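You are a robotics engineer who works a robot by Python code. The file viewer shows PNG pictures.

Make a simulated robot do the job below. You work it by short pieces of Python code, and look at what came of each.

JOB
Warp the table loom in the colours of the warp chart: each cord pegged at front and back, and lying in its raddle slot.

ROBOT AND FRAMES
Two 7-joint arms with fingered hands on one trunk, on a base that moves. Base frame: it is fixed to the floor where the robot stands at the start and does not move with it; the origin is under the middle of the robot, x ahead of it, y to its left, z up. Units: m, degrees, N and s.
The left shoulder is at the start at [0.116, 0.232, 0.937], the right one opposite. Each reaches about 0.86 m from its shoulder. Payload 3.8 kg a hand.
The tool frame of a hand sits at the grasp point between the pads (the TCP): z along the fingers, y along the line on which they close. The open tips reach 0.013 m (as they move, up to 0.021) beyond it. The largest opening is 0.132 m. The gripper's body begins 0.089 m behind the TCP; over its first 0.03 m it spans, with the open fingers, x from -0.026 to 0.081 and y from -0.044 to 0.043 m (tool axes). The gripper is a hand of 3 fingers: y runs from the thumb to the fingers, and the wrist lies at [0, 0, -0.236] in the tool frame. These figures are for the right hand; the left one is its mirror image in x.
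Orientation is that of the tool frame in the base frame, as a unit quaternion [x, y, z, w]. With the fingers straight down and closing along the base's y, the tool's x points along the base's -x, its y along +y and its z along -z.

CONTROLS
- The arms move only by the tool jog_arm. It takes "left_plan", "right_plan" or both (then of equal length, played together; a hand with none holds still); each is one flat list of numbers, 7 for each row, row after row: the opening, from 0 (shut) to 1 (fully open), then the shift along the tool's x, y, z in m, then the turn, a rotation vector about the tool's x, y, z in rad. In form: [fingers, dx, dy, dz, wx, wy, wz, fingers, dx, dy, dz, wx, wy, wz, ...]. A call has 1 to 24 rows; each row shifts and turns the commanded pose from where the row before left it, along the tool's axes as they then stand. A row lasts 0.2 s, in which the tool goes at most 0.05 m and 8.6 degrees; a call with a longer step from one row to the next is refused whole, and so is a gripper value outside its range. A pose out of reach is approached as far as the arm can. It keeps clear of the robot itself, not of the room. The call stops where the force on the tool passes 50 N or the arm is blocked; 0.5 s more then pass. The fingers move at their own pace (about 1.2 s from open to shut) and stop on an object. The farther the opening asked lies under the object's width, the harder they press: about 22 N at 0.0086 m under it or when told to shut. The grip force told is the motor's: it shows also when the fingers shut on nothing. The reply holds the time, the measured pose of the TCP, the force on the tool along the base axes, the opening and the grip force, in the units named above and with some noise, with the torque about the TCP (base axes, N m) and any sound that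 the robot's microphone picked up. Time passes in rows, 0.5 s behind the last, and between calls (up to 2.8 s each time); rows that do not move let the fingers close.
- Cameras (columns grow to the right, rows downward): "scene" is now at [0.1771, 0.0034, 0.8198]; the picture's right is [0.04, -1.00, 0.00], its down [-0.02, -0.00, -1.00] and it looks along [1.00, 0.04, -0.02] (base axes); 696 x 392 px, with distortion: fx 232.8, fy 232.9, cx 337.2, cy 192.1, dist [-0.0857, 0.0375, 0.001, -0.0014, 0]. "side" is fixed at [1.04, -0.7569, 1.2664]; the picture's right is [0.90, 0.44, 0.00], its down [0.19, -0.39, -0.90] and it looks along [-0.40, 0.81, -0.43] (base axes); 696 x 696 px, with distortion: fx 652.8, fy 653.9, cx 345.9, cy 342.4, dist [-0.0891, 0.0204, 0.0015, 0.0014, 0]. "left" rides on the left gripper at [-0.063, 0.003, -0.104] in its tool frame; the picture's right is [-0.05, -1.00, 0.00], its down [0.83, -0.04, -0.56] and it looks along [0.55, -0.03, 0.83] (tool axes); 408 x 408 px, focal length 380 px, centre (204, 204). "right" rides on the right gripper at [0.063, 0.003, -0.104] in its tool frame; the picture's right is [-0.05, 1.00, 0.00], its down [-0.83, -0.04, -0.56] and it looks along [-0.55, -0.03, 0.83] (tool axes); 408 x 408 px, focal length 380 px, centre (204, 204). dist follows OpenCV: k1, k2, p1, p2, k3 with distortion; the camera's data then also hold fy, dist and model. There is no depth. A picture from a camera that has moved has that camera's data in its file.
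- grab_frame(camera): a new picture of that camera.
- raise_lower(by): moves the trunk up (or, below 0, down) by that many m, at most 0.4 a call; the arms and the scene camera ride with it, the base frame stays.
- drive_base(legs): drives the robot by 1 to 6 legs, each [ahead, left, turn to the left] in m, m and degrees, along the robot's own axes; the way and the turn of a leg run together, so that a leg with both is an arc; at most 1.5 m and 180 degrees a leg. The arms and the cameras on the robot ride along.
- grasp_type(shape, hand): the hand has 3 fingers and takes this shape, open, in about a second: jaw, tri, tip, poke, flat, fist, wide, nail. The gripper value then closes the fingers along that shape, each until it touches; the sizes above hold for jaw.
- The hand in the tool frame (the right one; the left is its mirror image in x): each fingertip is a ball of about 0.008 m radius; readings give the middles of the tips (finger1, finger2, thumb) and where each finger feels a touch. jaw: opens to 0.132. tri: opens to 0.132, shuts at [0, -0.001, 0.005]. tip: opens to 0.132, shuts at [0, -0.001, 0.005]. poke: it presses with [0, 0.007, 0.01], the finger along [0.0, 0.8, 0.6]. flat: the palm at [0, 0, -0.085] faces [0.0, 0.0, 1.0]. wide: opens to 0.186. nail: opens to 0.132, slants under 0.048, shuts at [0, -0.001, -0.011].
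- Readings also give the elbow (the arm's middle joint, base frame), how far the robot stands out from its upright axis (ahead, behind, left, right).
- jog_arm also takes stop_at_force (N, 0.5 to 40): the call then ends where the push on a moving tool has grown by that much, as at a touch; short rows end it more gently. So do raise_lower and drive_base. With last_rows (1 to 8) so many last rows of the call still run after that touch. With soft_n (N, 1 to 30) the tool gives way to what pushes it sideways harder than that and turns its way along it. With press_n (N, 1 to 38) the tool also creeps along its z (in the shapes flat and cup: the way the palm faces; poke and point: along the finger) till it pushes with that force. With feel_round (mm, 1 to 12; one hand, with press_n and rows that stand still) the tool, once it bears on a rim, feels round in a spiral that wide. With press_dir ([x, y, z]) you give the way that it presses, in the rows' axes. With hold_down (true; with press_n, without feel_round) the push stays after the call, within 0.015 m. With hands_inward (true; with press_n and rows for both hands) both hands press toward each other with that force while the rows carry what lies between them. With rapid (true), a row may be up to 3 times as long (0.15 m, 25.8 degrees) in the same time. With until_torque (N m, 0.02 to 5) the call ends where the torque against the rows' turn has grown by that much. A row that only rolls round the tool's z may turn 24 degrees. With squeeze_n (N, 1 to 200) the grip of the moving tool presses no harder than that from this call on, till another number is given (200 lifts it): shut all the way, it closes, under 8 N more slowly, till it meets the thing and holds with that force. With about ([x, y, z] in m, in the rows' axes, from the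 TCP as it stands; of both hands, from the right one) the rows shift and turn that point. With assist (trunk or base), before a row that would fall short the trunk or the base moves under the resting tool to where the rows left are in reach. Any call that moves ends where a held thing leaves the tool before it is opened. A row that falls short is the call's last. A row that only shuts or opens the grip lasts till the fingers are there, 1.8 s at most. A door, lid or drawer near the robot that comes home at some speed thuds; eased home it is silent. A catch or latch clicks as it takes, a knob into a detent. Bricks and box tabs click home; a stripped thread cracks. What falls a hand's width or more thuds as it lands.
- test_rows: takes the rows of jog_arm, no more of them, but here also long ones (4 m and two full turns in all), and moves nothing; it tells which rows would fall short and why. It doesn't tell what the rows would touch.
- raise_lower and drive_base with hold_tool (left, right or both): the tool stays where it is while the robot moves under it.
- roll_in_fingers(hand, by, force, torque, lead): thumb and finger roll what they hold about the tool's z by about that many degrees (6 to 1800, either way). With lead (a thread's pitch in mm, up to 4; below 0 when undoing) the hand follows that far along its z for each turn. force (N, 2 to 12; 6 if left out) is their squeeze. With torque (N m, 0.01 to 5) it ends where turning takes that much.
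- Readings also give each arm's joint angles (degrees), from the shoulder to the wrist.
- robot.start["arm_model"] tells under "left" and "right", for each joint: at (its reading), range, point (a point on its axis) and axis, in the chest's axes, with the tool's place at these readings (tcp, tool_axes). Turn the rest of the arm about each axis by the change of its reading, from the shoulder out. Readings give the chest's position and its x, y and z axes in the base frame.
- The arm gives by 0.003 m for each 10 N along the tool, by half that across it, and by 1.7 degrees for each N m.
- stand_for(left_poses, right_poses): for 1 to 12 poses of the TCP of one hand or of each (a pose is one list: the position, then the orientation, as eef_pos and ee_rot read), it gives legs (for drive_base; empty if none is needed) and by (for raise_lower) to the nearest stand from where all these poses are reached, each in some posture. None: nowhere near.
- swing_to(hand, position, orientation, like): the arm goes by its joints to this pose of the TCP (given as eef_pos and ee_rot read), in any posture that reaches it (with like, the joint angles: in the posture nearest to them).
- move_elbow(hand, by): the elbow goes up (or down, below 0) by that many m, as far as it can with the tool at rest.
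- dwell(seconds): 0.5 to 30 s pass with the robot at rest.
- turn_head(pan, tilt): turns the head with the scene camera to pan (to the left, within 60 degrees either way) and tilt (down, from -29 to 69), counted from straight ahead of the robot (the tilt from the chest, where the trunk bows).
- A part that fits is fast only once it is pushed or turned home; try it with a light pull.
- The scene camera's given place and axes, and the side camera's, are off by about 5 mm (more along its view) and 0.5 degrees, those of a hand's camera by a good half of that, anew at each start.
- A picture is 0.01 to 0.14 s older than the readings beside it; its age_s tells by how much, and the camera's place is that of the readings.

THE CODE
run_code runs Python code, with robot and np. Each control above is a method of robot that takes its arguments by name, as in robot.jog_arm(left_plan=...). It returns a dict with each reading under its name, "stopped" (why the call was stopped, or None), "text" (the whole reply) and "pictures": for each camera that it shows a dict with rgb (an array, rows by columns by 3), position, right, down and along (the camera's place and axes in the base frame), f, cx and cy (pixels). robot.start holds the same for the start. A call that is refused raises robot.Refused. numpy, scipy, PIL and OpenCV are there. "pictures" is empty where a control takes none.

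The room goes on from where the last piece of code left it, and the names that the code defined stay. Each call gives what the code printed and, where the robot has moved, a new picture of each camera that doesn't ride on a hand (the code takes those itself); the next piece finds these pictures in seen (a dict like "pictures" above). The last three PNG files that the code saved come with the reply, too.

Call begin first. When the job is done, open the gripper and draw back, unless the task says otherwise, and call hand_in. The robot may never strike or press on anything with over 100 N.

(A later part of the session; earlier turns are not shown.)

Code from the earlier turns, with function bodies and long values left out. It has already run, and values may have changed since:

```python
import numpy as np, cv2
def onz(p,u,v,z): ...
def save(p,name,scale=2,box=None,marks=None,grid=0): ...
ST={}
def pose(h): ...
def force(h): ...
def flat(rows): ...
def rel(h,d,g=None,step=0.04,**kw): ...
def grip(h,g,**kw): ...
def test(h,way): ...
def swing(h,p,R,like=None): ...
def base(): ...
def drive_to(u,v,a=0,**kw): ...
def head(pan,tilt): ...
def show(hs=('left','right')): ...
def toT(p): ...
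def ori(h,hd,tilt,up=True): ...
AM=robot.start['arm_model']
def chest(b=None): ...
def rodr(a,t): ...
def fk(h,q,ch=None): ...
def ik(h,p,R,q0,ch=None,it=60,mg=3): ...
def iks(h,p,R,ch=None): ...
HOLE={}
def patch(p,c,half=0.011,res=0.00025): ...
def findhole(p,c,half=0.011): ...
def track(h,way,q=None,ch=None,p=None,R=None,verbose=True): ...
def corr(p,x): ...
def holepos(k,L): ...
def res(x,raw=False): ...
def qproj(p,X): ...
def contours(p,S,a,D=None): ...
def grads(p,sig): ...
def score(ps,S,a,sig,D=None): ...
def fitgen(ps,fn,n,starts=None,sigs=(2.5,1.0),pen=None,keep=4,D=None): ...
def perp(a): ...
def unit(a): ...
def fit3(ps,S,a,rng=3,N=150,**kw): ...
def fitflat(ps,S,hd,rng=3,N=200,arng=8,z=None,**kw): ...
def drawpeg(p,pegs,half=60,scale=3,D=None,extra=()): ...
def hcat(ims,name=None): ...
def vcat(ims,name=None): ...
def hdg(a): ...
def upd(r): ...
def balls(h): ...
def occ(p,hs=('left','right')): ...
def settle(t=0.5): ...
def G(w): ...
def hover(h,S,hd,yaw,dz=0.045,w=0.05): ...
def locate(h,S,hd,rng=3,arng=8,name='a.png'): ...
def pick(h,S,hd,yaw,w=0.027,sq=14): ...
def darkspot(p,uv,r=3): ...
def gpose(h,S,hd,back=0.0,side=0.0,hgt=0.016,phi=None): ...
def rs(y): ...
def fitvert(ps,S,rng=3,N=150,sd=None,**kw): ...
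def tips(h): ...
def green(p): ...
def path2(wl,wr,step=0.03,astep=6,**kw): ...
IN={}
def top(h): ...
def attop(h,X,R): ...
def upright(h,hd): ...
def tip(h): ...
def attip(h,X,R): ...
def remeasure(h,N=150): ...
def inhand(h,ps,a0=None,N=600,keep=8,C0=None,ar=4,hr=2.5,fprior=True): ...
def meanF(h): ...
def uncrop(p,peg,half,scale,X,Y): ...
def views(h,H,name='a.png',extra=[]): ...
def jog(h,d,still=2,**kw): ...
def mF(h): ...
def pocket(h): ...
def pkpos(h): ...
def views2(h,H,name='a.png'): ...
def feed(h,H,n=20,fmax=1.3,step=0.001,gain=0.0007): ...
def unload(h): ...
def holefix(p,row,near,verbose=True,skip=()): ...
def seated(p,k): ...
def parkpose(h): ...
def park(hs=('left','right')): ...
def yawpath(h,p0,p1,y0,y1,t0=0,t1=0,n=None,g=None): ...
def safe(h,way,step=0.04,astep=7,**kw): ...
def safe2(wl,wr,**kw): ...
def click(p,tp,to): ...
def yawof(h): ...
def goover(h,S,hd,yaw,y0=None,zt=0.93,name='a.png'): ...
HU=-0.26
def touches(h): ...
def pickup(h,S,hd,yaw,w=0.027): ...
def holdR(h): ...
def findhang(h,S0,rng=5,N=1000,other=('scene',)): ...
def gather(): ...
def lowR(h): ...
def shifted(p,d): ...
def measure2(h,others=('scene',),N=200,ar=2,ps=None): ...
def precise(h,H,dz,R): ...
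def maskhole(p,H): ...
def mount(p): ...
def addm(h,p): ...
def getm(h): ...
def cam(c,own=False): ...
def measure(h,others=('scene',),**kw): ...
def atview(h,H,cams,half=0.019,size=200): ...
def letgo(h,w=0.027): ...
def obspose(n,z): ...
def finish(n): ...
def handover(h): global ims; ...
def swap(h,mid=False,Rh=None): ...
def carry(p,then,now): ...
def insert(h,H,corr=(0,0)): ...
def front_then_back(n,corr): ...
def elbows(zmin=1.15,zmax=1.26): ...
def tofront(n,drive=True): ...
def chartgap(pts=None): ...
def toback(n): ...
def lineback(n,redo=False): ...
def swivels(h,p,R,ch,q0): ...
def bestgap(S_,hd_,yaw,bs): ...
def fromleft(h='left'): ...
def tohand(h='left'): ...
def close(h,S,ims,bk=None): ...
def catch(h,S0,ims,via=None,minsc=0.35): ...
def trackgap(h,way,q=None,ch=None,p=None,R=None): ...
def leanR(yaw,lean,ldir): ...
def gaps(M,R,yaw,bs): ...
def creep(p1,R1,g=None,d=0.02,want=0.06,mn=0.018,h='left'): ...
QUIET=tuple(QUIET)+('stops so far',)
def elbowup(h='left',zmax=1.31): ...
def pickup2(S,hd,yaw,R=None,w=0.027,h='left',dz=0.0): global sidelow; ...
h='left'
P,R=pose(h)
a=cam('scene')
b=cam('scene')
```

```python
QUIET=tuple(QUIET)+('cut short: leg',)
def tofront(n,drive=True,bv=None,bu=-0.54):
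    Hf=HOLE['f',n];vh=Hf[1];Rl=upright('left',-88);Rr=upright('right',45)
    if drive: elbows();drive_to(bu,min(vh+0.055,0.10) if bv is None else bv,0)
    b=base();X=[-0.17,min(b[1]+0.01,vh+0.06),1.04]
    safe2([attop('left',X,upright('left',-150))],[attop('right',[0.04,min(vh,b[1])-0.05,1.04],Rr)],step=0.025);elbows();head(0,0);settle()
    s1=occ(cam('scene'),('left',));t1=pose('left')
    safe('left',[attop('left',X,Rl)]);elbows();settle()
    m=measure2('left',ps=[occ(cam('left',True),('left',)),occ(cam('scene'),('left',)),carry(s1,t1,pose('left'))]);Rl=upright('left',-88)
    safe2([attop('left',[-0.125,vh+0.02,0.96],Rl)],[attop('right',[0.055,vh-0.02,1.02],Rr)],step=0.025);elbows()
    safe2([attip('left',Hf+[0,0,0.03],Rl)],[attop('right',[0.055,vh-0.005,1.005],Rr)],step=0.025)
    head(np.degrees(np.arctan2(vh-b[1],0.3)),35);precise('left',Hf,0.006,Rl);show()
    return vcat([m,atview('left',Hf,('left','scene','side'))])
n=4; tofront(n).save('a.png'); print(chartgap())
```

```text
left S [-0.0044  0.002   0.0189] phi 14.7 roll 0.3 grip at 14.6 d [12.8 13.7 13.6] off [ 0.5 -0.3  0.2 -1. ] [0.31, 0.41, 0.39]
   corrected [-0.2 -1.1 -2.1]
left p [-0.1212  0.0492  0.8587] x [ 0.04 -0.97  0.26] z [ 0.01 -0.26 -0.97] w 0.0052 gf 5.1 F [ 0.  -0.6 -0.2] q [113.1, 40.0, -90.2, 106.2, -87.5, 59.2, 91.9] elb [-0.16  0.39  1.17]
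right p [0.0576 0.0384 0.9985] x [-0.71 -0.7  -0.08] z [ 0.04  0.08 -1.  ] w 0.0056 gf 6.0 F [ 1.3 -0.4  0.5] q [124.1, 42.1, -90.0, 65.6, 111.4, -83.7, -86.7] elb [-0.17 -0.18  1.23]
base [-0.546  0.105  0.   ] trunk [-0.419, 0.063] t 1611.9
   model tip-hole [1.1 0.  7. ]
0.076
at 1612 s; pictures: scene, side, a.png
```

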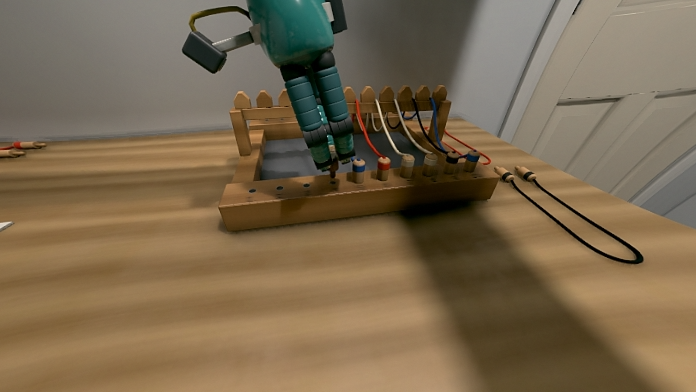

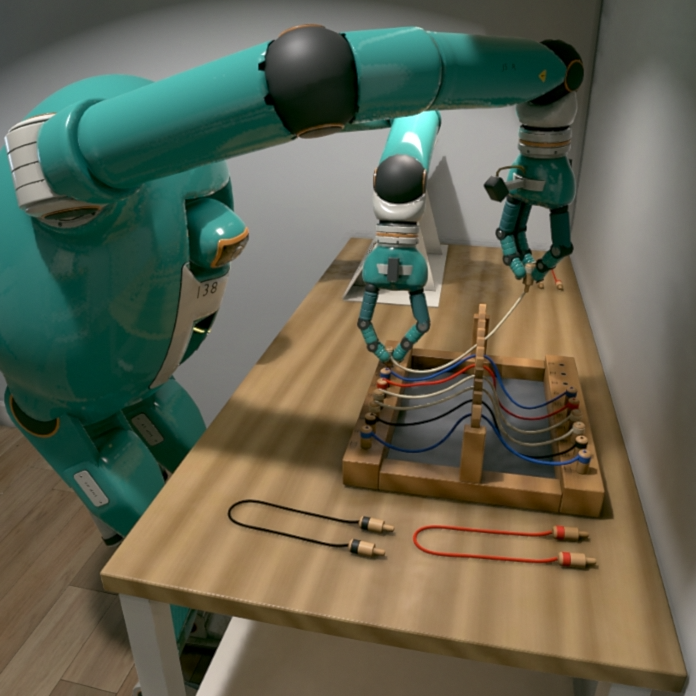

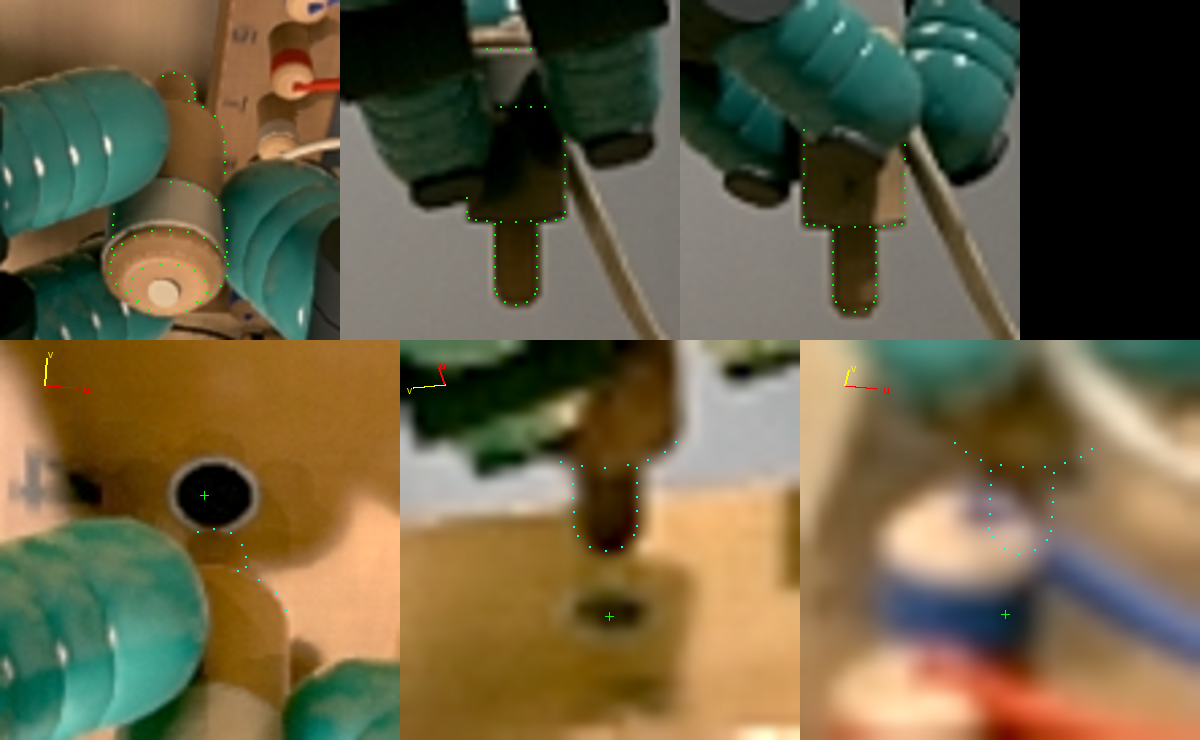

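```python
front_then_back(4,(0.1,0.0)); print(chartgap())
```

```text
stage1 2.5:-0.2 2.5:0.2 0.0:-0.5 1.5:-0.2 -1.8:0.1 -0.9:-0.2 -1.1:0.7 -3.4:1.4 -5.3:1.8 -5.6:2.5 lat [0.15 0.24] [1.3 1.7]
   stage2 -5.2:2.1 -5.3:2.3 -5.6:4.3 -6.3:5.7 -6.5:6.2 -7.9:7.6 -8.0:8.2 -9.0:9.7 -9.1:9.9 -10.0:10.9 -11.4:12.4 lat [ 0.44 -0.34] [0.9 0.7] snap False lowest tip 0.012
   regrip 0.003
   !! heard: snap
   stage2 -10.1:2.2 -10.2:1.9 -10.8:4.4 -11.2:6.8 -12.5:7.2 -12.7:8.2 -12.2:8.2 -12.3:7.7 -14.9:6.0 -15.0:8.4 -15.0:8.4 -15.2:10.3 lat [-0.35  1.25] [1.  3.1] snap True lowest tip 0.0121
snap
   tips [[0.0122, 0.0108, 0.004], [-0.0124, 0.0126, 0.0053], [0.0002, -0.0079, 0.0039]] w 0.0056 gf 5.8 ['right_touch: [[0.0065, 0.0097, 0.0049], [-0.0066, 0.0098, 0.0043], [0.0003, -0.0003, 0.0041]]']
gap 0.108
right S [0.0017 0.0069 0.0197] phi 8.7 roll 2.0 grip at 14.9 d [13.5 13.3 14.3] off [-0.3  0.4 -0.2  0.5] [0.26, 0.24, 0.32]
   corrected [0.8 0.7 0.9]
   model tip-hole [ 0.1 -0.5  6.1]
left p [0.099  0.1401 0.8687] x [ 0.15 -0.85  0.5 ] z [ 0.09 -0.49 -0.87] w 0.0982 gf 0.1 F [-0.6  0.9 -0.5] q [121.5, 39.4, -122.0, 62.4, -21.7, 44.2, 24.7] elb [-0.16  0.39  1.2 ]
right p [0.1297 0.0421 0.8583] x [-0.7  -0.7  -0.15] z [ 0.13  0.08 -0.99] w 0.0055 gf 5.6 F [-0.3  0.7 -0.3] q [111.7, 29.2, -93.3, 45.1, 104.9, -70.3, -97.2] elb [-0.15 -0.13  1.14]
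base [-0.546  0.105  0.   ] trunk [-0.419, 0.063] t 1681.4
0.085
at 1681 s; pictures: scene, side, a.png
```

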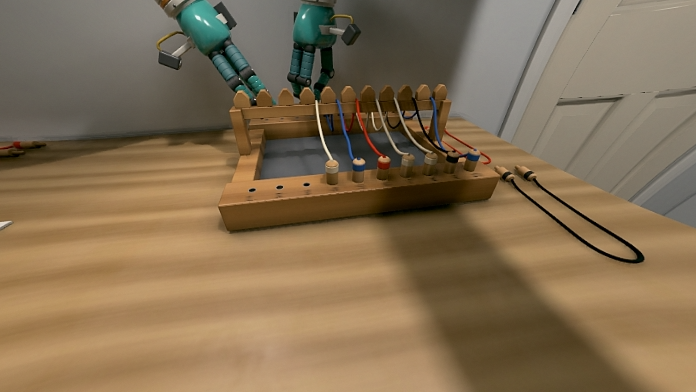

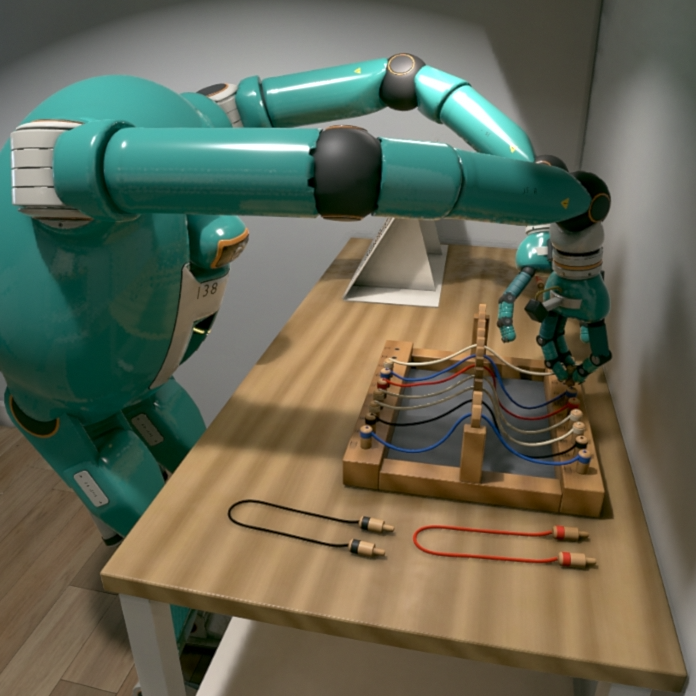

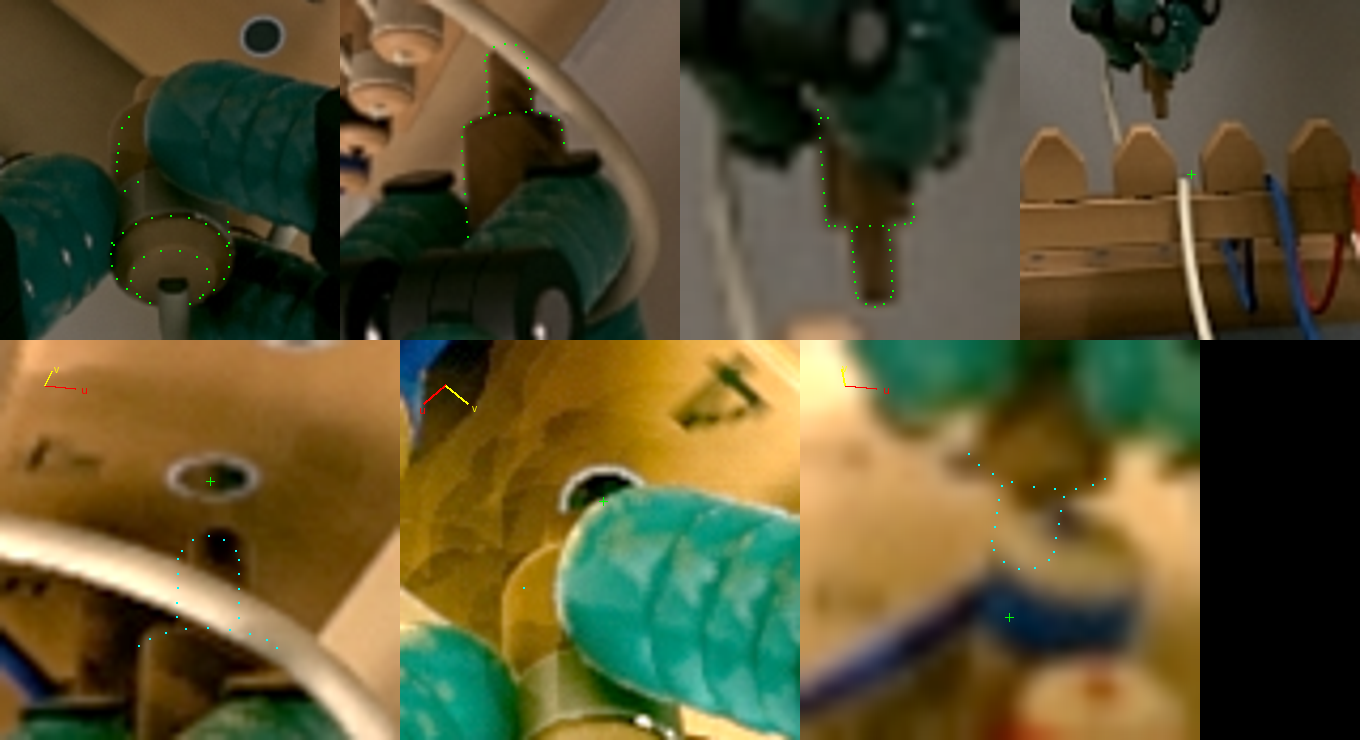

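```python
r_=insert('right',HOLE['b',4],(-1.1,1.3));print(r_)
if r_=='snap': finish(4).save('a.png')
else: atview('right',HOLE['b',4],['left','right','side']).save('a.png')
show();print(chartgap())
```

```text
stage1 2.9:-0.1 2.2:0.4 1.3:-0.2 -0.6:-0.1 -1.0:0.1 -1.3:0.7 -1.8:1.4 -3.7:1.3 -4.7:1.7 -5.1:1.5 -5.4:2.7 lat [-0.12  0.34] [-0.6  1.7]
   !! heard: snap
   stage2 -5.8:3.5 -6.5:5.1 -6.6:5.9 -6.3:6.1 -8.9:7.3 -9.3:7.5 -8.1:8.0 -10.7:6.4 -12.2:5.8 -12.3:6.5 -12.4:8.3 -12.7:9.7 lat [0.1  0.03] [-0.5  0.4] snap True lowest tip 0.0131
snap
   holes [[-0.2, 1.8], [-0.3, 2.1], [-0.5, 2.4]]
   seated ('b', 4) height 0.4 score 0.38
left p [-0.1181  0.295   0.9999] x [ 0.24 -0.91  0.34] z [ 0.09 -0.33 -0.94] w 0.0504 gf 0.0 F [ 0.1 -0.2 -0.4] q [119.1, 90.6, -86.1, 123.0, -65.3, 66.7, 70.4] elb [-0.32  0.61  1.24]
right p [-0.1174 -0.0844  1.0009] x [-0.25 -0.91 -0.34] z [ 0.09  0.33 -0.94] w 0.0504 gf 0.1 F [0.1 0.5 0.4] q [119.0, 89.9, -85.7, 123.1, 114.2, -66.5, -108.6] elb [-0.32 -0.4   1.24]
base [-0.546  0.105  0.   ] trunk [-0.419, 0.063] t 1723.7
0.13
at 1724 s; pictures: scene, side, a.png
```

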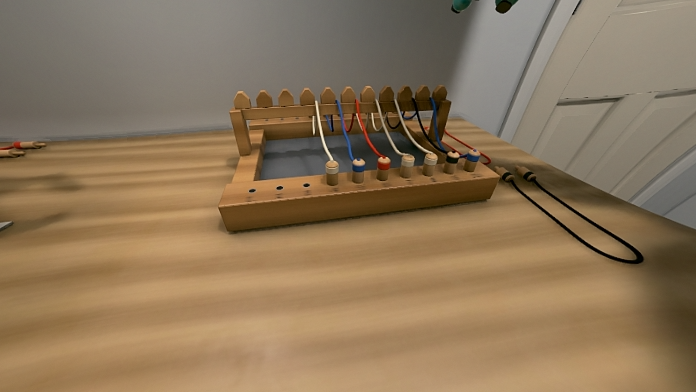

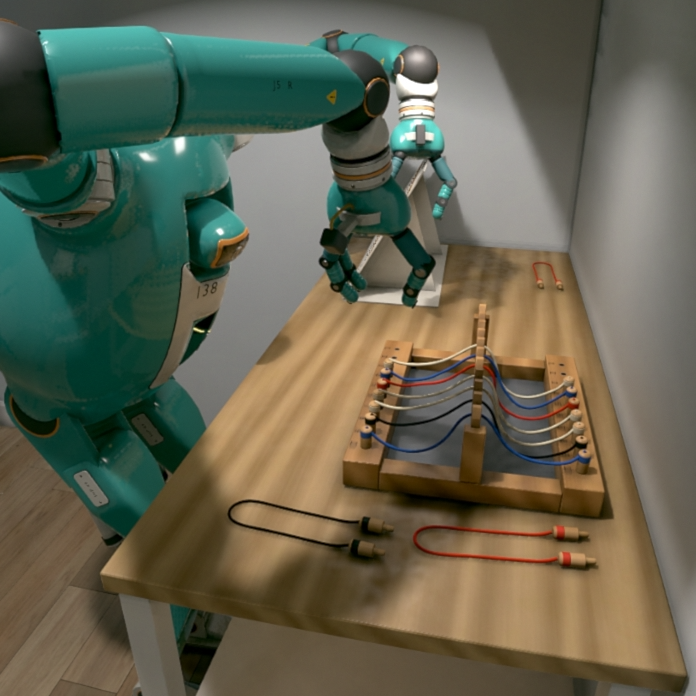

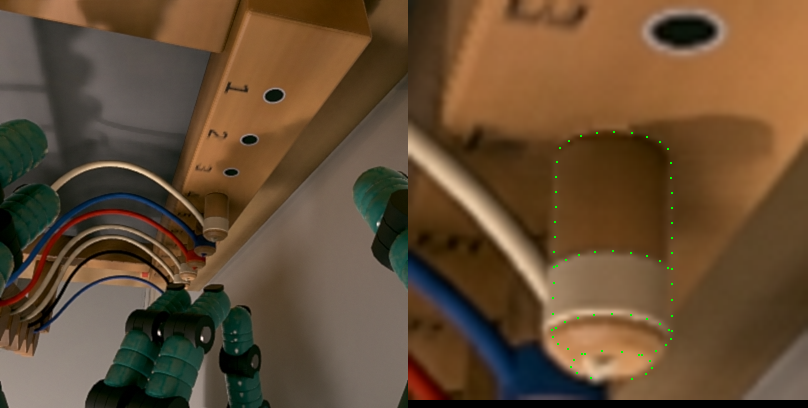

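```python
drive_to(-0.64,0.10,0);drive_to(-0.64,-0.06,0);elbows()
s=cam('side')
B1,hB1=click(s,(395,530),(360,522));B2,hB2=click(s,(387,553),(349,545))
h='right'
B2,hB2=goover(h,B2,hB2,hB2+180,zt=0.95);show();elbows()
```

```text
clicked S [-0.0848 -0.2316  0.7863] hd -6.8 len 0.0394
clicked S [-0.0885 -0.2681  0.7863] hd -4.6 len 0.0406
   [ 110   70  -75  106  102  -91 -155] 0.0001 elb [-0.33 -0.5   1.2 ] wr [-0.16 -0.26  1.21]
   [ 105   75  -75  110   91  -85 -171] 0.137 elb [-0.35 -0.52  1.19] wr [-0.17 -0.29  1.18]
   [ 141   47 -146  112   82  -29 -171] 0.1134 elb [-0.3  -0.37  1.3 ] wr [-0.19 -0.24  1.05]
Traceback (most recent call last):
  File "code107", line 5, in <module>
    B2,hB2=goover(h,B2,hB2,hB2+180,zt=0.95);show();elbows()
           ~~~~~~^^^^^^^^^^^^^^^^^^^^^^^^^^
  File "code50", line 13, in goover
    safe(h,yawpath(h,P,[M[0],M[1],zt],y0,yaw,t0=0,g=g)+[(M,R,g)])
    ~~~~^^^^^^^^^^^^^^^^^^^^^^^^^^^^^^^^^^^^^^^^^^^^^^^^^^^^^^^^^
RuntimeError: path not in reach
at 1728 s; pictures: scene, side
```

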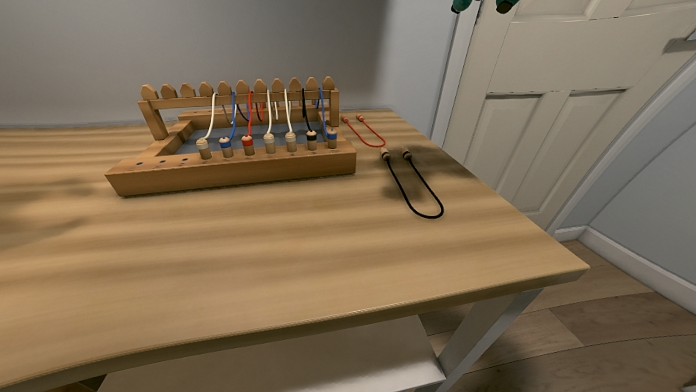

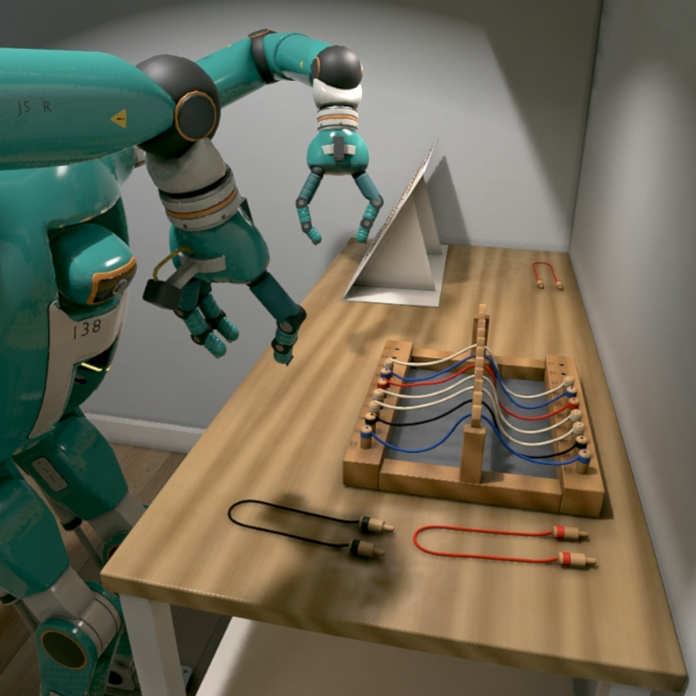

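```python
B2,hB2=goover(h,B2,hB2,hB2,zt=0.95);show();elbows()
```

```text
peg [-0.0903 -0.2682  0.7863] -6.0 score 0.52 shift [-1.7  0.1 -0.5]
left p [-0.2154  0.1315  0.9989] x [ 0.24 -0.91  0.34] z [ 0.09 -0.33 -0.94] w 0.0504 gf 0.1 F [ 0.5  0.6 -0.7] q [118.9, 90.6, -85.5, 123.0, -65.2, 67.0, 70.5] elb [-0.42  0.44  1.23]
right p [-0.1004 -0.2658  0.8384] x [-1.    0.08  0.  ] z [-0. -0. -1.] w 0.0504 gf 0.0 F [0.7 0.2 0.9] q [112.9, 60.7, -102.2, 91.1, 102.2, -67.2, -35.3] elb [-0.3  -0.46  1.19]
base [-0.642 -0.06  -0.1  ] trunk [-0.42, 0.062] t 1731.9
at 1732 s; pictures: scene, side, a.png
```

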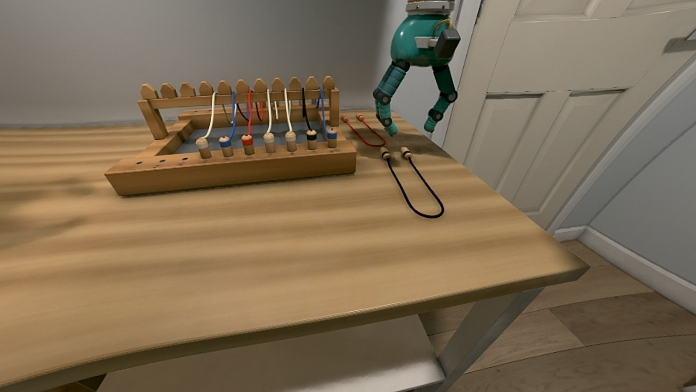

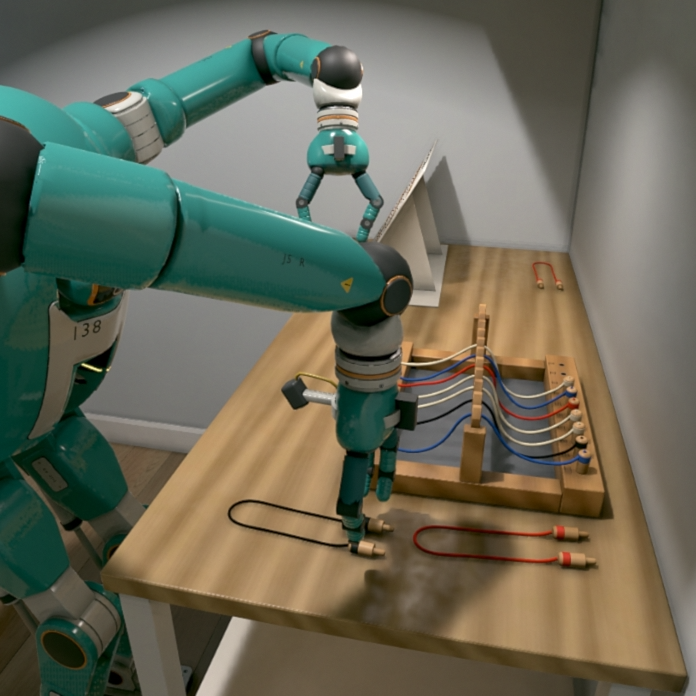

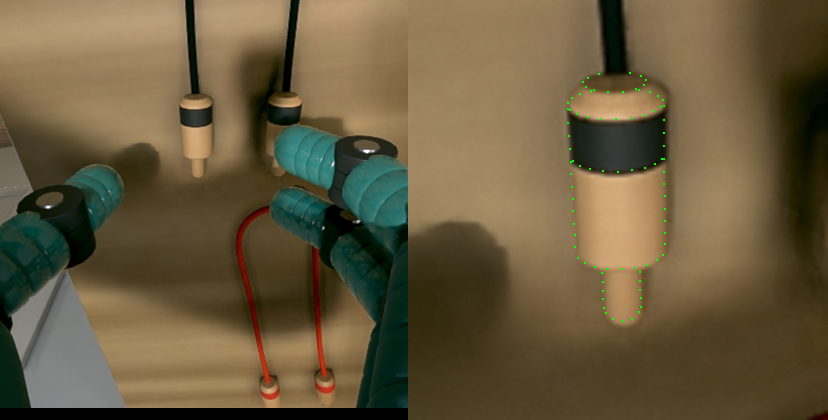

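```python
pickup(h,B2,hB2,hB2)
safe(h,[attop(h,[-0.13,-0.25,0.95],ori(h,15,15,False))],step=0.02,astep=4);elbows()
safe(h,[attop(h,[-0.12,-0.24,1.08],ori(h,50,40,False))],step=0.015,astep=3);elbows()
safe(h,[attop(h,[-0.12,-0.24,1.195],ori(h,72,60,False))],step=0.012,astep=3);settle(1);elbows()
drive_to(-0.72,-0.06,0)
safe(h,[attop(h,[HU,-0.22,1.205],ori(h,75,55,False)),attop(h,[HU,-0.06,1.205],holdR(h))],step=0.02)
drive_to(-0.72,0,0);safe(h,[attop(h,[HU,0,1.205],holdR(h))]);elbows();settle(2);head(0,15);show()
```

```text
down [-0.0001  0.0018  0.0018]
   tips [[0.0122, 0.0107, 0.0039], [-0.0119, 0.0104, 0.0037], [0.0005, -0.0138, 0.0027]] w 0.0123 gf 14.5 ['right_touch: [[0.0112, 0.0054, 0.0057], [-0.0103, 0.0054, 0.0064], [0.0002, -0.0076, 0.0057]]']
left p [-0.2959  0.1904  1.0008] x [ 0.24 -0.91  0.34] z [ 0.09 -0.33 -0.94] w 0.0504 gf 0.0 F [-0.2  0.3 -0.3] q [120.0, 90.8, -86.1, 123.0, -64.9, 67.1, 70.5] elb [-0.5   0.5   1.23]
right p [-0.2591  0.0014  1.2181] x [-0.15 -0.56 -0.82] z [ 0.21  0.79 -0.58] w 0.0116 gf 13.8 F [ 0.7  0.1 -1. ] q [116.6, 70.4, -53.9, 108.2, 119.0, -57.1, -93.7] elb [-0.42 -0.43  1.23]
base [-0.726 -0.001 -0.3  ] trunk [-0.421, 0.061] t 1761.6
at 1762 s; pictures: scene, side
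```

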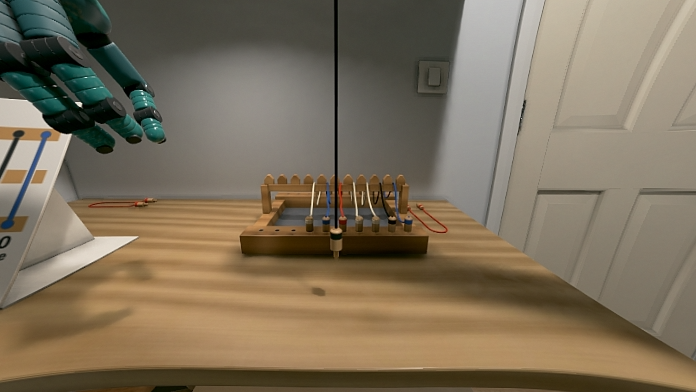

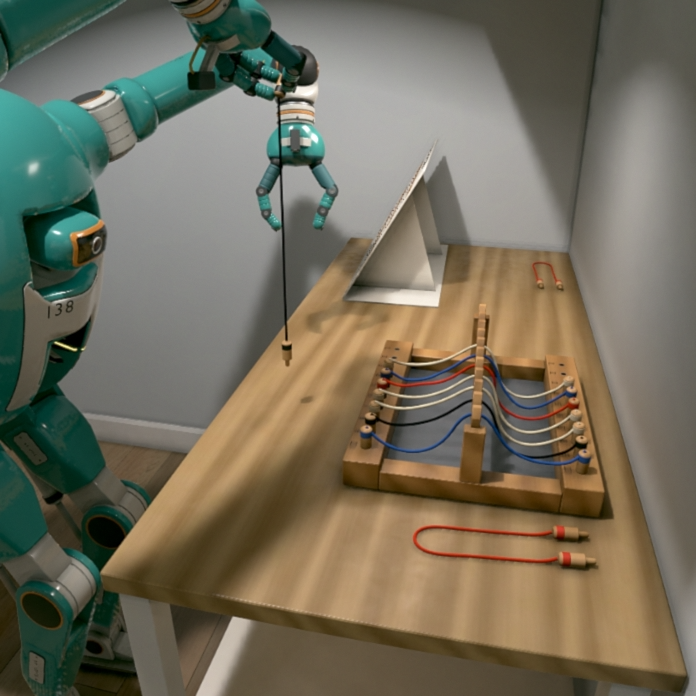

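```python
settle(2);handover('right');show()
```

```text
hang [-0.2586  0.0011  0.8578] scores [0.48, 0.58] shift [ 1.3  2.7 -2.7]
   near [-0.3 -0.2 -0.3] 0.5
   tips [[-0.0119, 0.0096, 0.0047], [0.0117, 0.0071, 0.0053], [-0.0009, -0.0113, 0.0026]] w 0.0048 gf 5.9 ['left_touch: [[-0.007, 0.006, 0.0057], [0.0057, 0.0048, 0.004], [0.0005, -0.0042, 0.0037]]']
   !! stopped in row 4 (right hand): the held thing left the tool; the commanded pose is now the measured one
   STOPPED: stopped in row 4 (right hand): the held thing left the tool; the commanded pose is now the measured one
let go at [-0.2631 -0.0169  0.8902] 7
hang [-0.2574 -0.0111  0.8659] scores [0.2, 0.5] shift [5.6 3.9 4.7]
Traceback (most recent call last):
  File "code110", line 1, in <module>
    settle(2);handover('right');show()
              ~~~~~~~~^^^^^^^^^
  File "code64", line 6, in handover
    S0=swap(h);catch(h,S0,ims)
               ~~~~~^^^^^^^^^^
  File "code87", line 9, in catch
    if scs[0]<minsc or scs[1]<0.25: hcat(ims+[im],'a.png');raise RuntimeError('hanging peg not found')
                                                           ^^^^^^^^^^^^^^^^^^^^^^^^^^^^^^^^^^^^^^^^^^^
RuntimeError: hanging peg not found
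at 1803 s; pictures: scene, side, a.png
```

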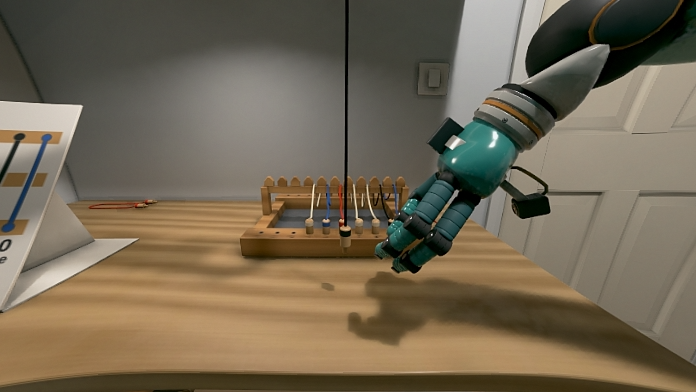

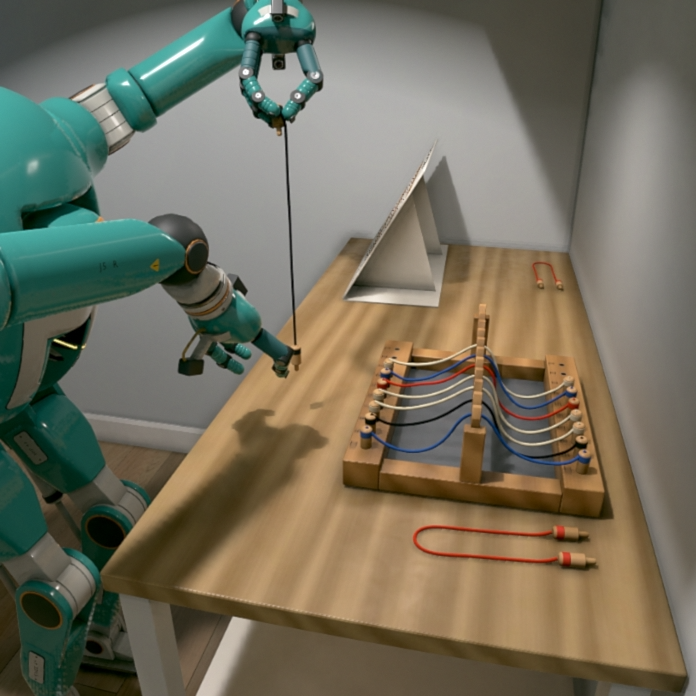

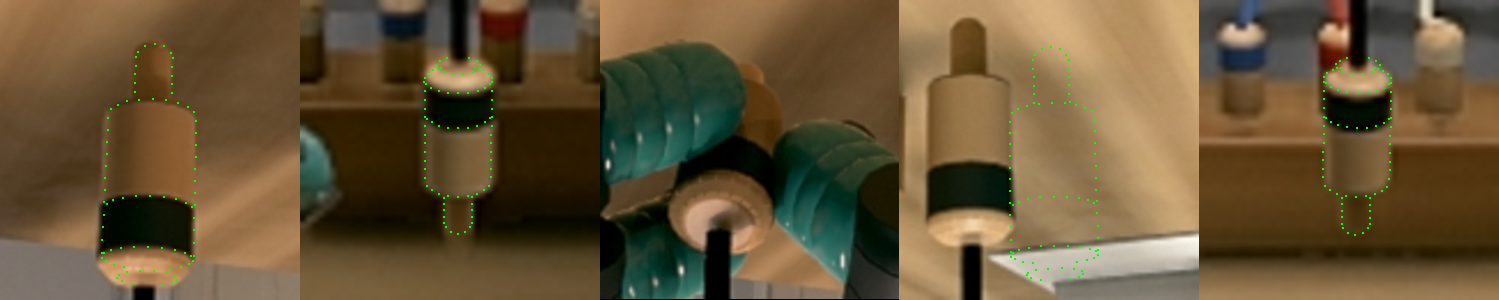

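```python
tips('left');print(top('left'));settle(1)
ims=[]
catch('right',np.array([-0.244,-0.011,0.865]),ims)
gather();settle(2);head(0,0)
m=hcat([measure('left'),measure('right')])
vcat([hcat(ims),m],'a.png');show()
```

```text
tips [[-0.0119, 0.0096, 0.0047], [0.0117, 0.0071, 0.0053], [-0.0009, -0.0113, 0.0026]] w 0.0047 gf 5.8 ['left_touch: [[-0.007, 0.0057, 0.0065], [0.0056, 0.0049, 0.004], [0.0006, -0.0041, 0.0048]]']
[-0.2611 -0.0011  1.1938]
hang [-0.2477 -0.0108  0.8596] scores [0.57, 0.53] shift [-3.7  0.2 -5.4]
   near [ 0.4 -0.2 -0.9] 0.59
   tips [[0.0115, 0.0059, 0.0038], [-0.0124, 0.0066, 0.005], [0.0004, -0.0087, 0.0017]] w 0.003 gf 6.5 ['right_touch: [[0.0058, 0.0045, 0.0057], [-0.0066, 0.0044, 0.0058], [-0.0002, -0.0025, 0.0029]]']
left S [-0.0025  0.0017  0.0173] phi 5.7 roll -5.0 grip at 12.4 d [12.6 13.6 14.2] off [ 0.4 -0.6] [0.33, 0.38]
right S [0.0025 0.0033 0.0186] phi 14.0 roll -4.6 grip at 13.9 d [12.4 11.4 13.4] off [ 1.2 -1.6] [0.19, 0.34]
left p [-0.2978  0.1015  1.0227] x [ 0.27 -0.93  0.25] z [-0.01 -0.26 -0.96] w 0.0044 gf 6.5 F [ 0.  -1.   0.7] q [124.8, 72.2, -84.0, 115.7, -62.3, 73.3, 84.3] elb [-0.43  0.43  1.25]
right p [-0.1984 -0.1123  1.0239] x [-0.5  -0.83 -0.25] z [ 0.06  0.26 -0.97] w 0.0033 gf 5.4 F [-0.  -0.5 -0.8] q [112.8, 63.6, -70.6, 95.7, 108.1, -83.1, -90.9] elb [-0.39 -0.41  1.21]
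base [-0.726 -0.001 -0.3  ] trunk [-0.421, 0.061] t 1817.7
at 1818 s; pictures: scene, side, a.png
```

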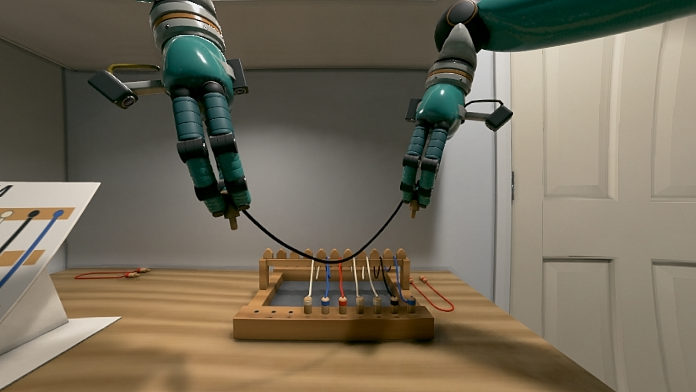

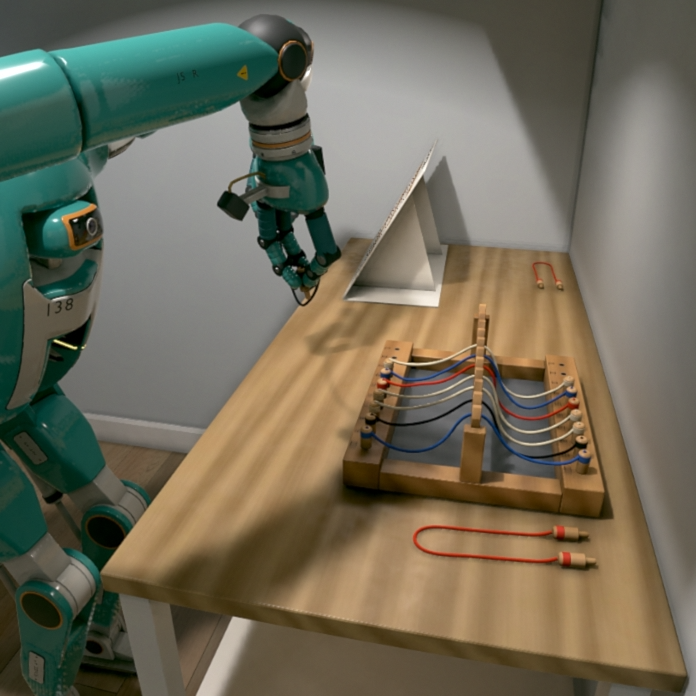

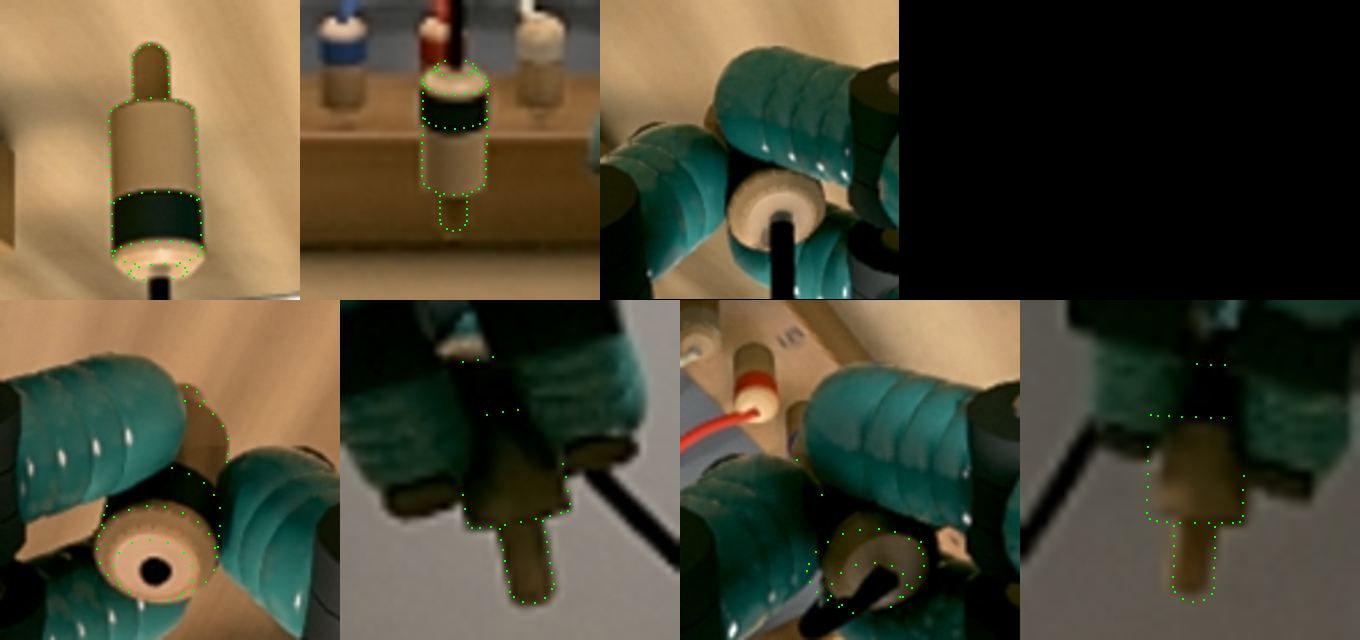

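```python
n=3; tofront(n).save('a.png'); print(chartgap())
```

```text
left S [-0.002   0.0012  0.0176] phi 4.1 roll -5.7 grip at 12.6 d [12.9 13.7 14. ] off [-0.3  0.3  0.4 -2.5] [0.31, 0.41, 0.38]
   corrected [-2.8 -1.4 -0.5]
left p [-0.1208  0.0779  0.8561] x [ 0.04 -1.    0.07] z [-0.1  -0.07 -0.99] w 0.0041 gf 6.1 F [ 0.1 -0.8  0. ] q [114.0, 38.1, -89.7, 100.8, -79.1, 71.1, 86.7] elb [-0.15  0.38  1.17]
right p [0.0562 0.0684 0.9975] x [-0.7  -0.67 -0.24] z [ 0.11  0.23 -0.97] w 0.0032 gf 6.1 F [ 0.5 -0.2  0.2] q [116.1, 45.1, -75.1, 75.3, 101.8, -80.6, -78.3] elb [-0.16 -0.21  1.19]
base [-0.537  0.104 -0.2  ] trunk [-0.42, 0.062] t 1839.1
   model tip-hole [0.6 0.1 6.4]
0.077
at 1839 s; pictures: scene, side, a.png
```

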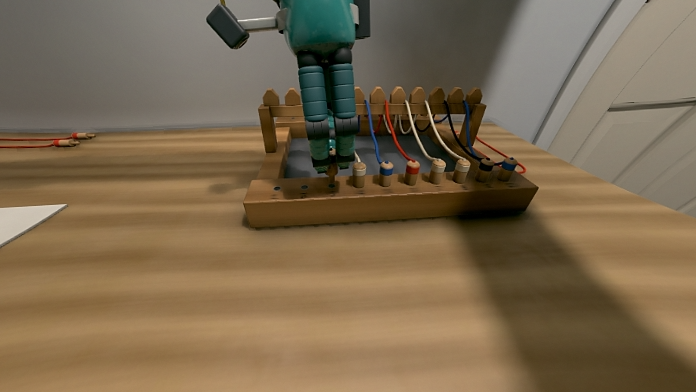

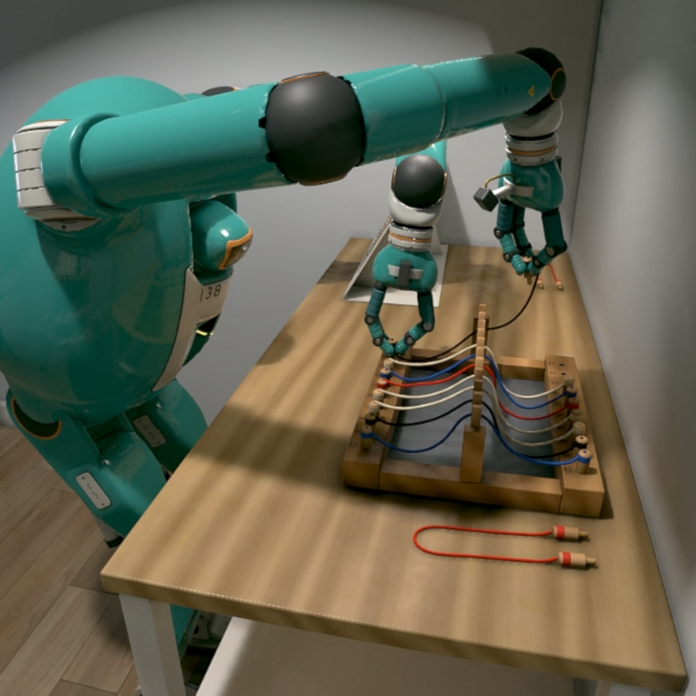

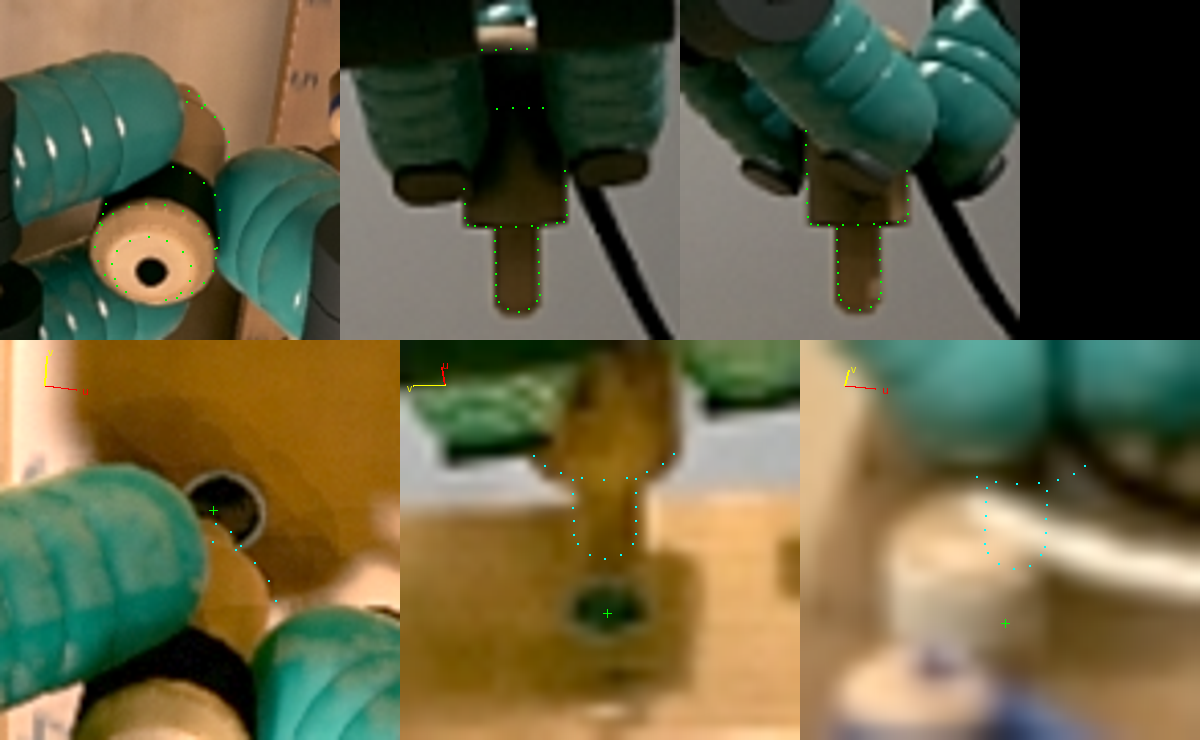

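```python
front_then_back(3,(0.8,0.3)); print(chartgap())
```

```text
stage1 2.4:-0.2 -0.1:0.1 0.2:-0.4 -1.2:0.1 -1.5:0.6 -1.7:1.1 -2.2:1.3 -3.4:1.9 -5.2:1.9 -5.2:2.2 -5.5:3.9 lat [ 0.12 -0.5 ] [1.9 2.2]
   !! heard: snap
   stage2 -6.0:4.7 -7.7:5.8 -8.1:6.3 -9.4:8.2 -9.9:8.2 -9.4:8.8 -11.5:6.8 -12.0:7.5 -12.4:6.4 -12.6:8.8 -12.9:10.3 lat [-0.54 -0.83] [2.7 1. ] snap True lowest tip 0.0119
snap
   tips [[0.0115, 0.0059, 0.0038], [-0.0124, 0.0066, 0.005], [0.0004, -0.0087, 0.0017]] w 0.0032 gf 6.4 ['right_touch: [[0.0058, 0.0053, 0.0053], [-0.0069, 0.0053, 0.0064], [-0.0014, -0.0021, 0.004]]']
gap 0.094
right S [-0.0002  0.002   0.0187] phi 0.3 roll -6.6 grip at 13.6 d [11.9 11.6 12.6] off [-0.4  1.3  0.2  0.7] [0.14, 0.28, 0.22]
   [ 110   19  -83   28  104  -84 -104] 0.0215 elb [-0.15 -0.08  1.13] wr [0.12 0.05 1.11]
Traceback (most recent call last):
  File "code113", line 1, in <module>
    front_then_back(3,(0.8,0.3)); print(chartgap())
    ~~~~~~~~~~~~~~~^^^^^^^^^^^^^
  File "code67", line 5, in front_then_back
    tips('right');letgo('left');toback(n).save('a.png');show()
                                ~~~~~~^^^
  File "code79", line 10, in toback
    return lineback(n)
  File "code81", line 7, in lineback
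    safe2([obspose(n,0.868)],[attip('right',Hb+[0,0,0.02],Rr)],step=0.012)
    ~~~~~^^^^^^^^^^^^^^^^^^^^^^^^^^^^^^^^^^^^^^^^^^^^^^^^^^^^^^^^^^^^^^^^^
RuntimeError: right path not in reach
at 1886 s; pictures: scene, side
```

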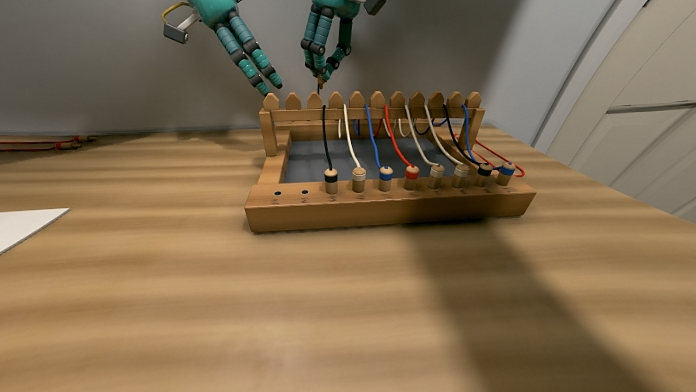

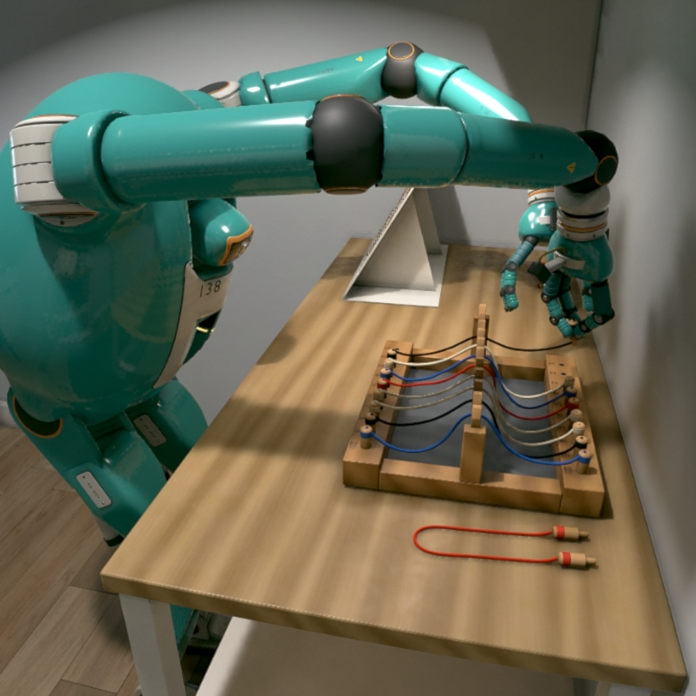

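```python
show();print(IN['right'])
Hb=HOLE['b',3];q0=ST['right_joint angles']
for b in (None,(-0.54,0.08,8),(-0.55,0.06,15),(-0.56,0.04,20)):
    o=[]
    for yaw in (-30,0,20,45,70,90,110):
        p_,R_=attip('right',Hb+[0,0,-0.012],upright('right',yaw));q0_=list(q0);q0_[6]=-50-yaw
        q,e,pts=ik('right',p_,R_,q0_,chest(b));o.append('%d:%.3f/q4=%d'%(yaw,e,q[3]))
    print(b,o)
print(AM['right']['range']); print(chest())
```

```text
left p [0.1007 0.171  0.9054] x [ 0.15 -0.85  0.51] z [ 0.09 -0.5  -0.86] w 0.098 gf 0.1 F [0.9 0.2 0.5] q [121.5, 47.1, -116.3, 66.9, -29.2, 48.0, 28.0] elb [-0.16  0.42  1.22]
right p [0.127  0.0751 0.91  ] x [-0.7  -0.67 -0.24] z [ 0.12  0.23 -0.97] w 0.0032 gf 6.3 F [-0.6  0.5  0.3] q [115.0, 31.4, -92.7, 48.1, 113.4, -68.8, -97.1] elb [-0.15 -0.14  1.17]
base [-0.537  0.104 -0.2  ] trunk [-0.419, 0.063] t 1885.8
(array([-0.0002,  0.002 ,  0.0187]), array([ 0.0046, -0.1144,  0.9934]))
None ['-30:0.000/q4=33', '0:0.001/q4=10', '20:0.014/q4=5', '45:0.020/q4=8', '70:0.028/q4=8', '90:0.032/q4=8', '110:0.043/q4=8']
(-0.54, 0.08, 8) ['-30:0.000/q4=50', '0:0.000/q4=42', '20:0.000/q4=34', '45:0.000/q4=12', '70:0.014/q4=5', '90:0.015/q4=6', '110:0.025/q4=8']
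(-0.55, 0.06, 15) ['-30:0.000/q4=57', '0:0.000/q4=50', '20:0.000/q4=44', '45:0.000/q4=34', '70:0.000/q4=21', '90:0.002/q4=10', '110:0.005/q4=16']
(-0.56, 0.04, 20) ['-30:0.000/q4=59', '0:0.000/q4=53', '20:0.000/q4=47', '45:0.000/q4=38', '70:0.000/q4=28', '90:0.000/q4=17', '110:0.002/q4=14']
[[-66.0, 170.0], [-23.0, 147.0], [-147.0, 147.0], [2.0, 144.0], [-164.0, 164.0], [-115.0, 115.0], [-172.0, 172.0]]
(array([-0.5145,  0.1014,  1.1258]), array([[ 0.9368,  0.0036,  0.3499],
       [-0.0034,  1.    , -0.0013],
       [-0.3499,  0.    ,  0.9368]]))
at 1886 s; pictures: none, as the robot has not moved
```

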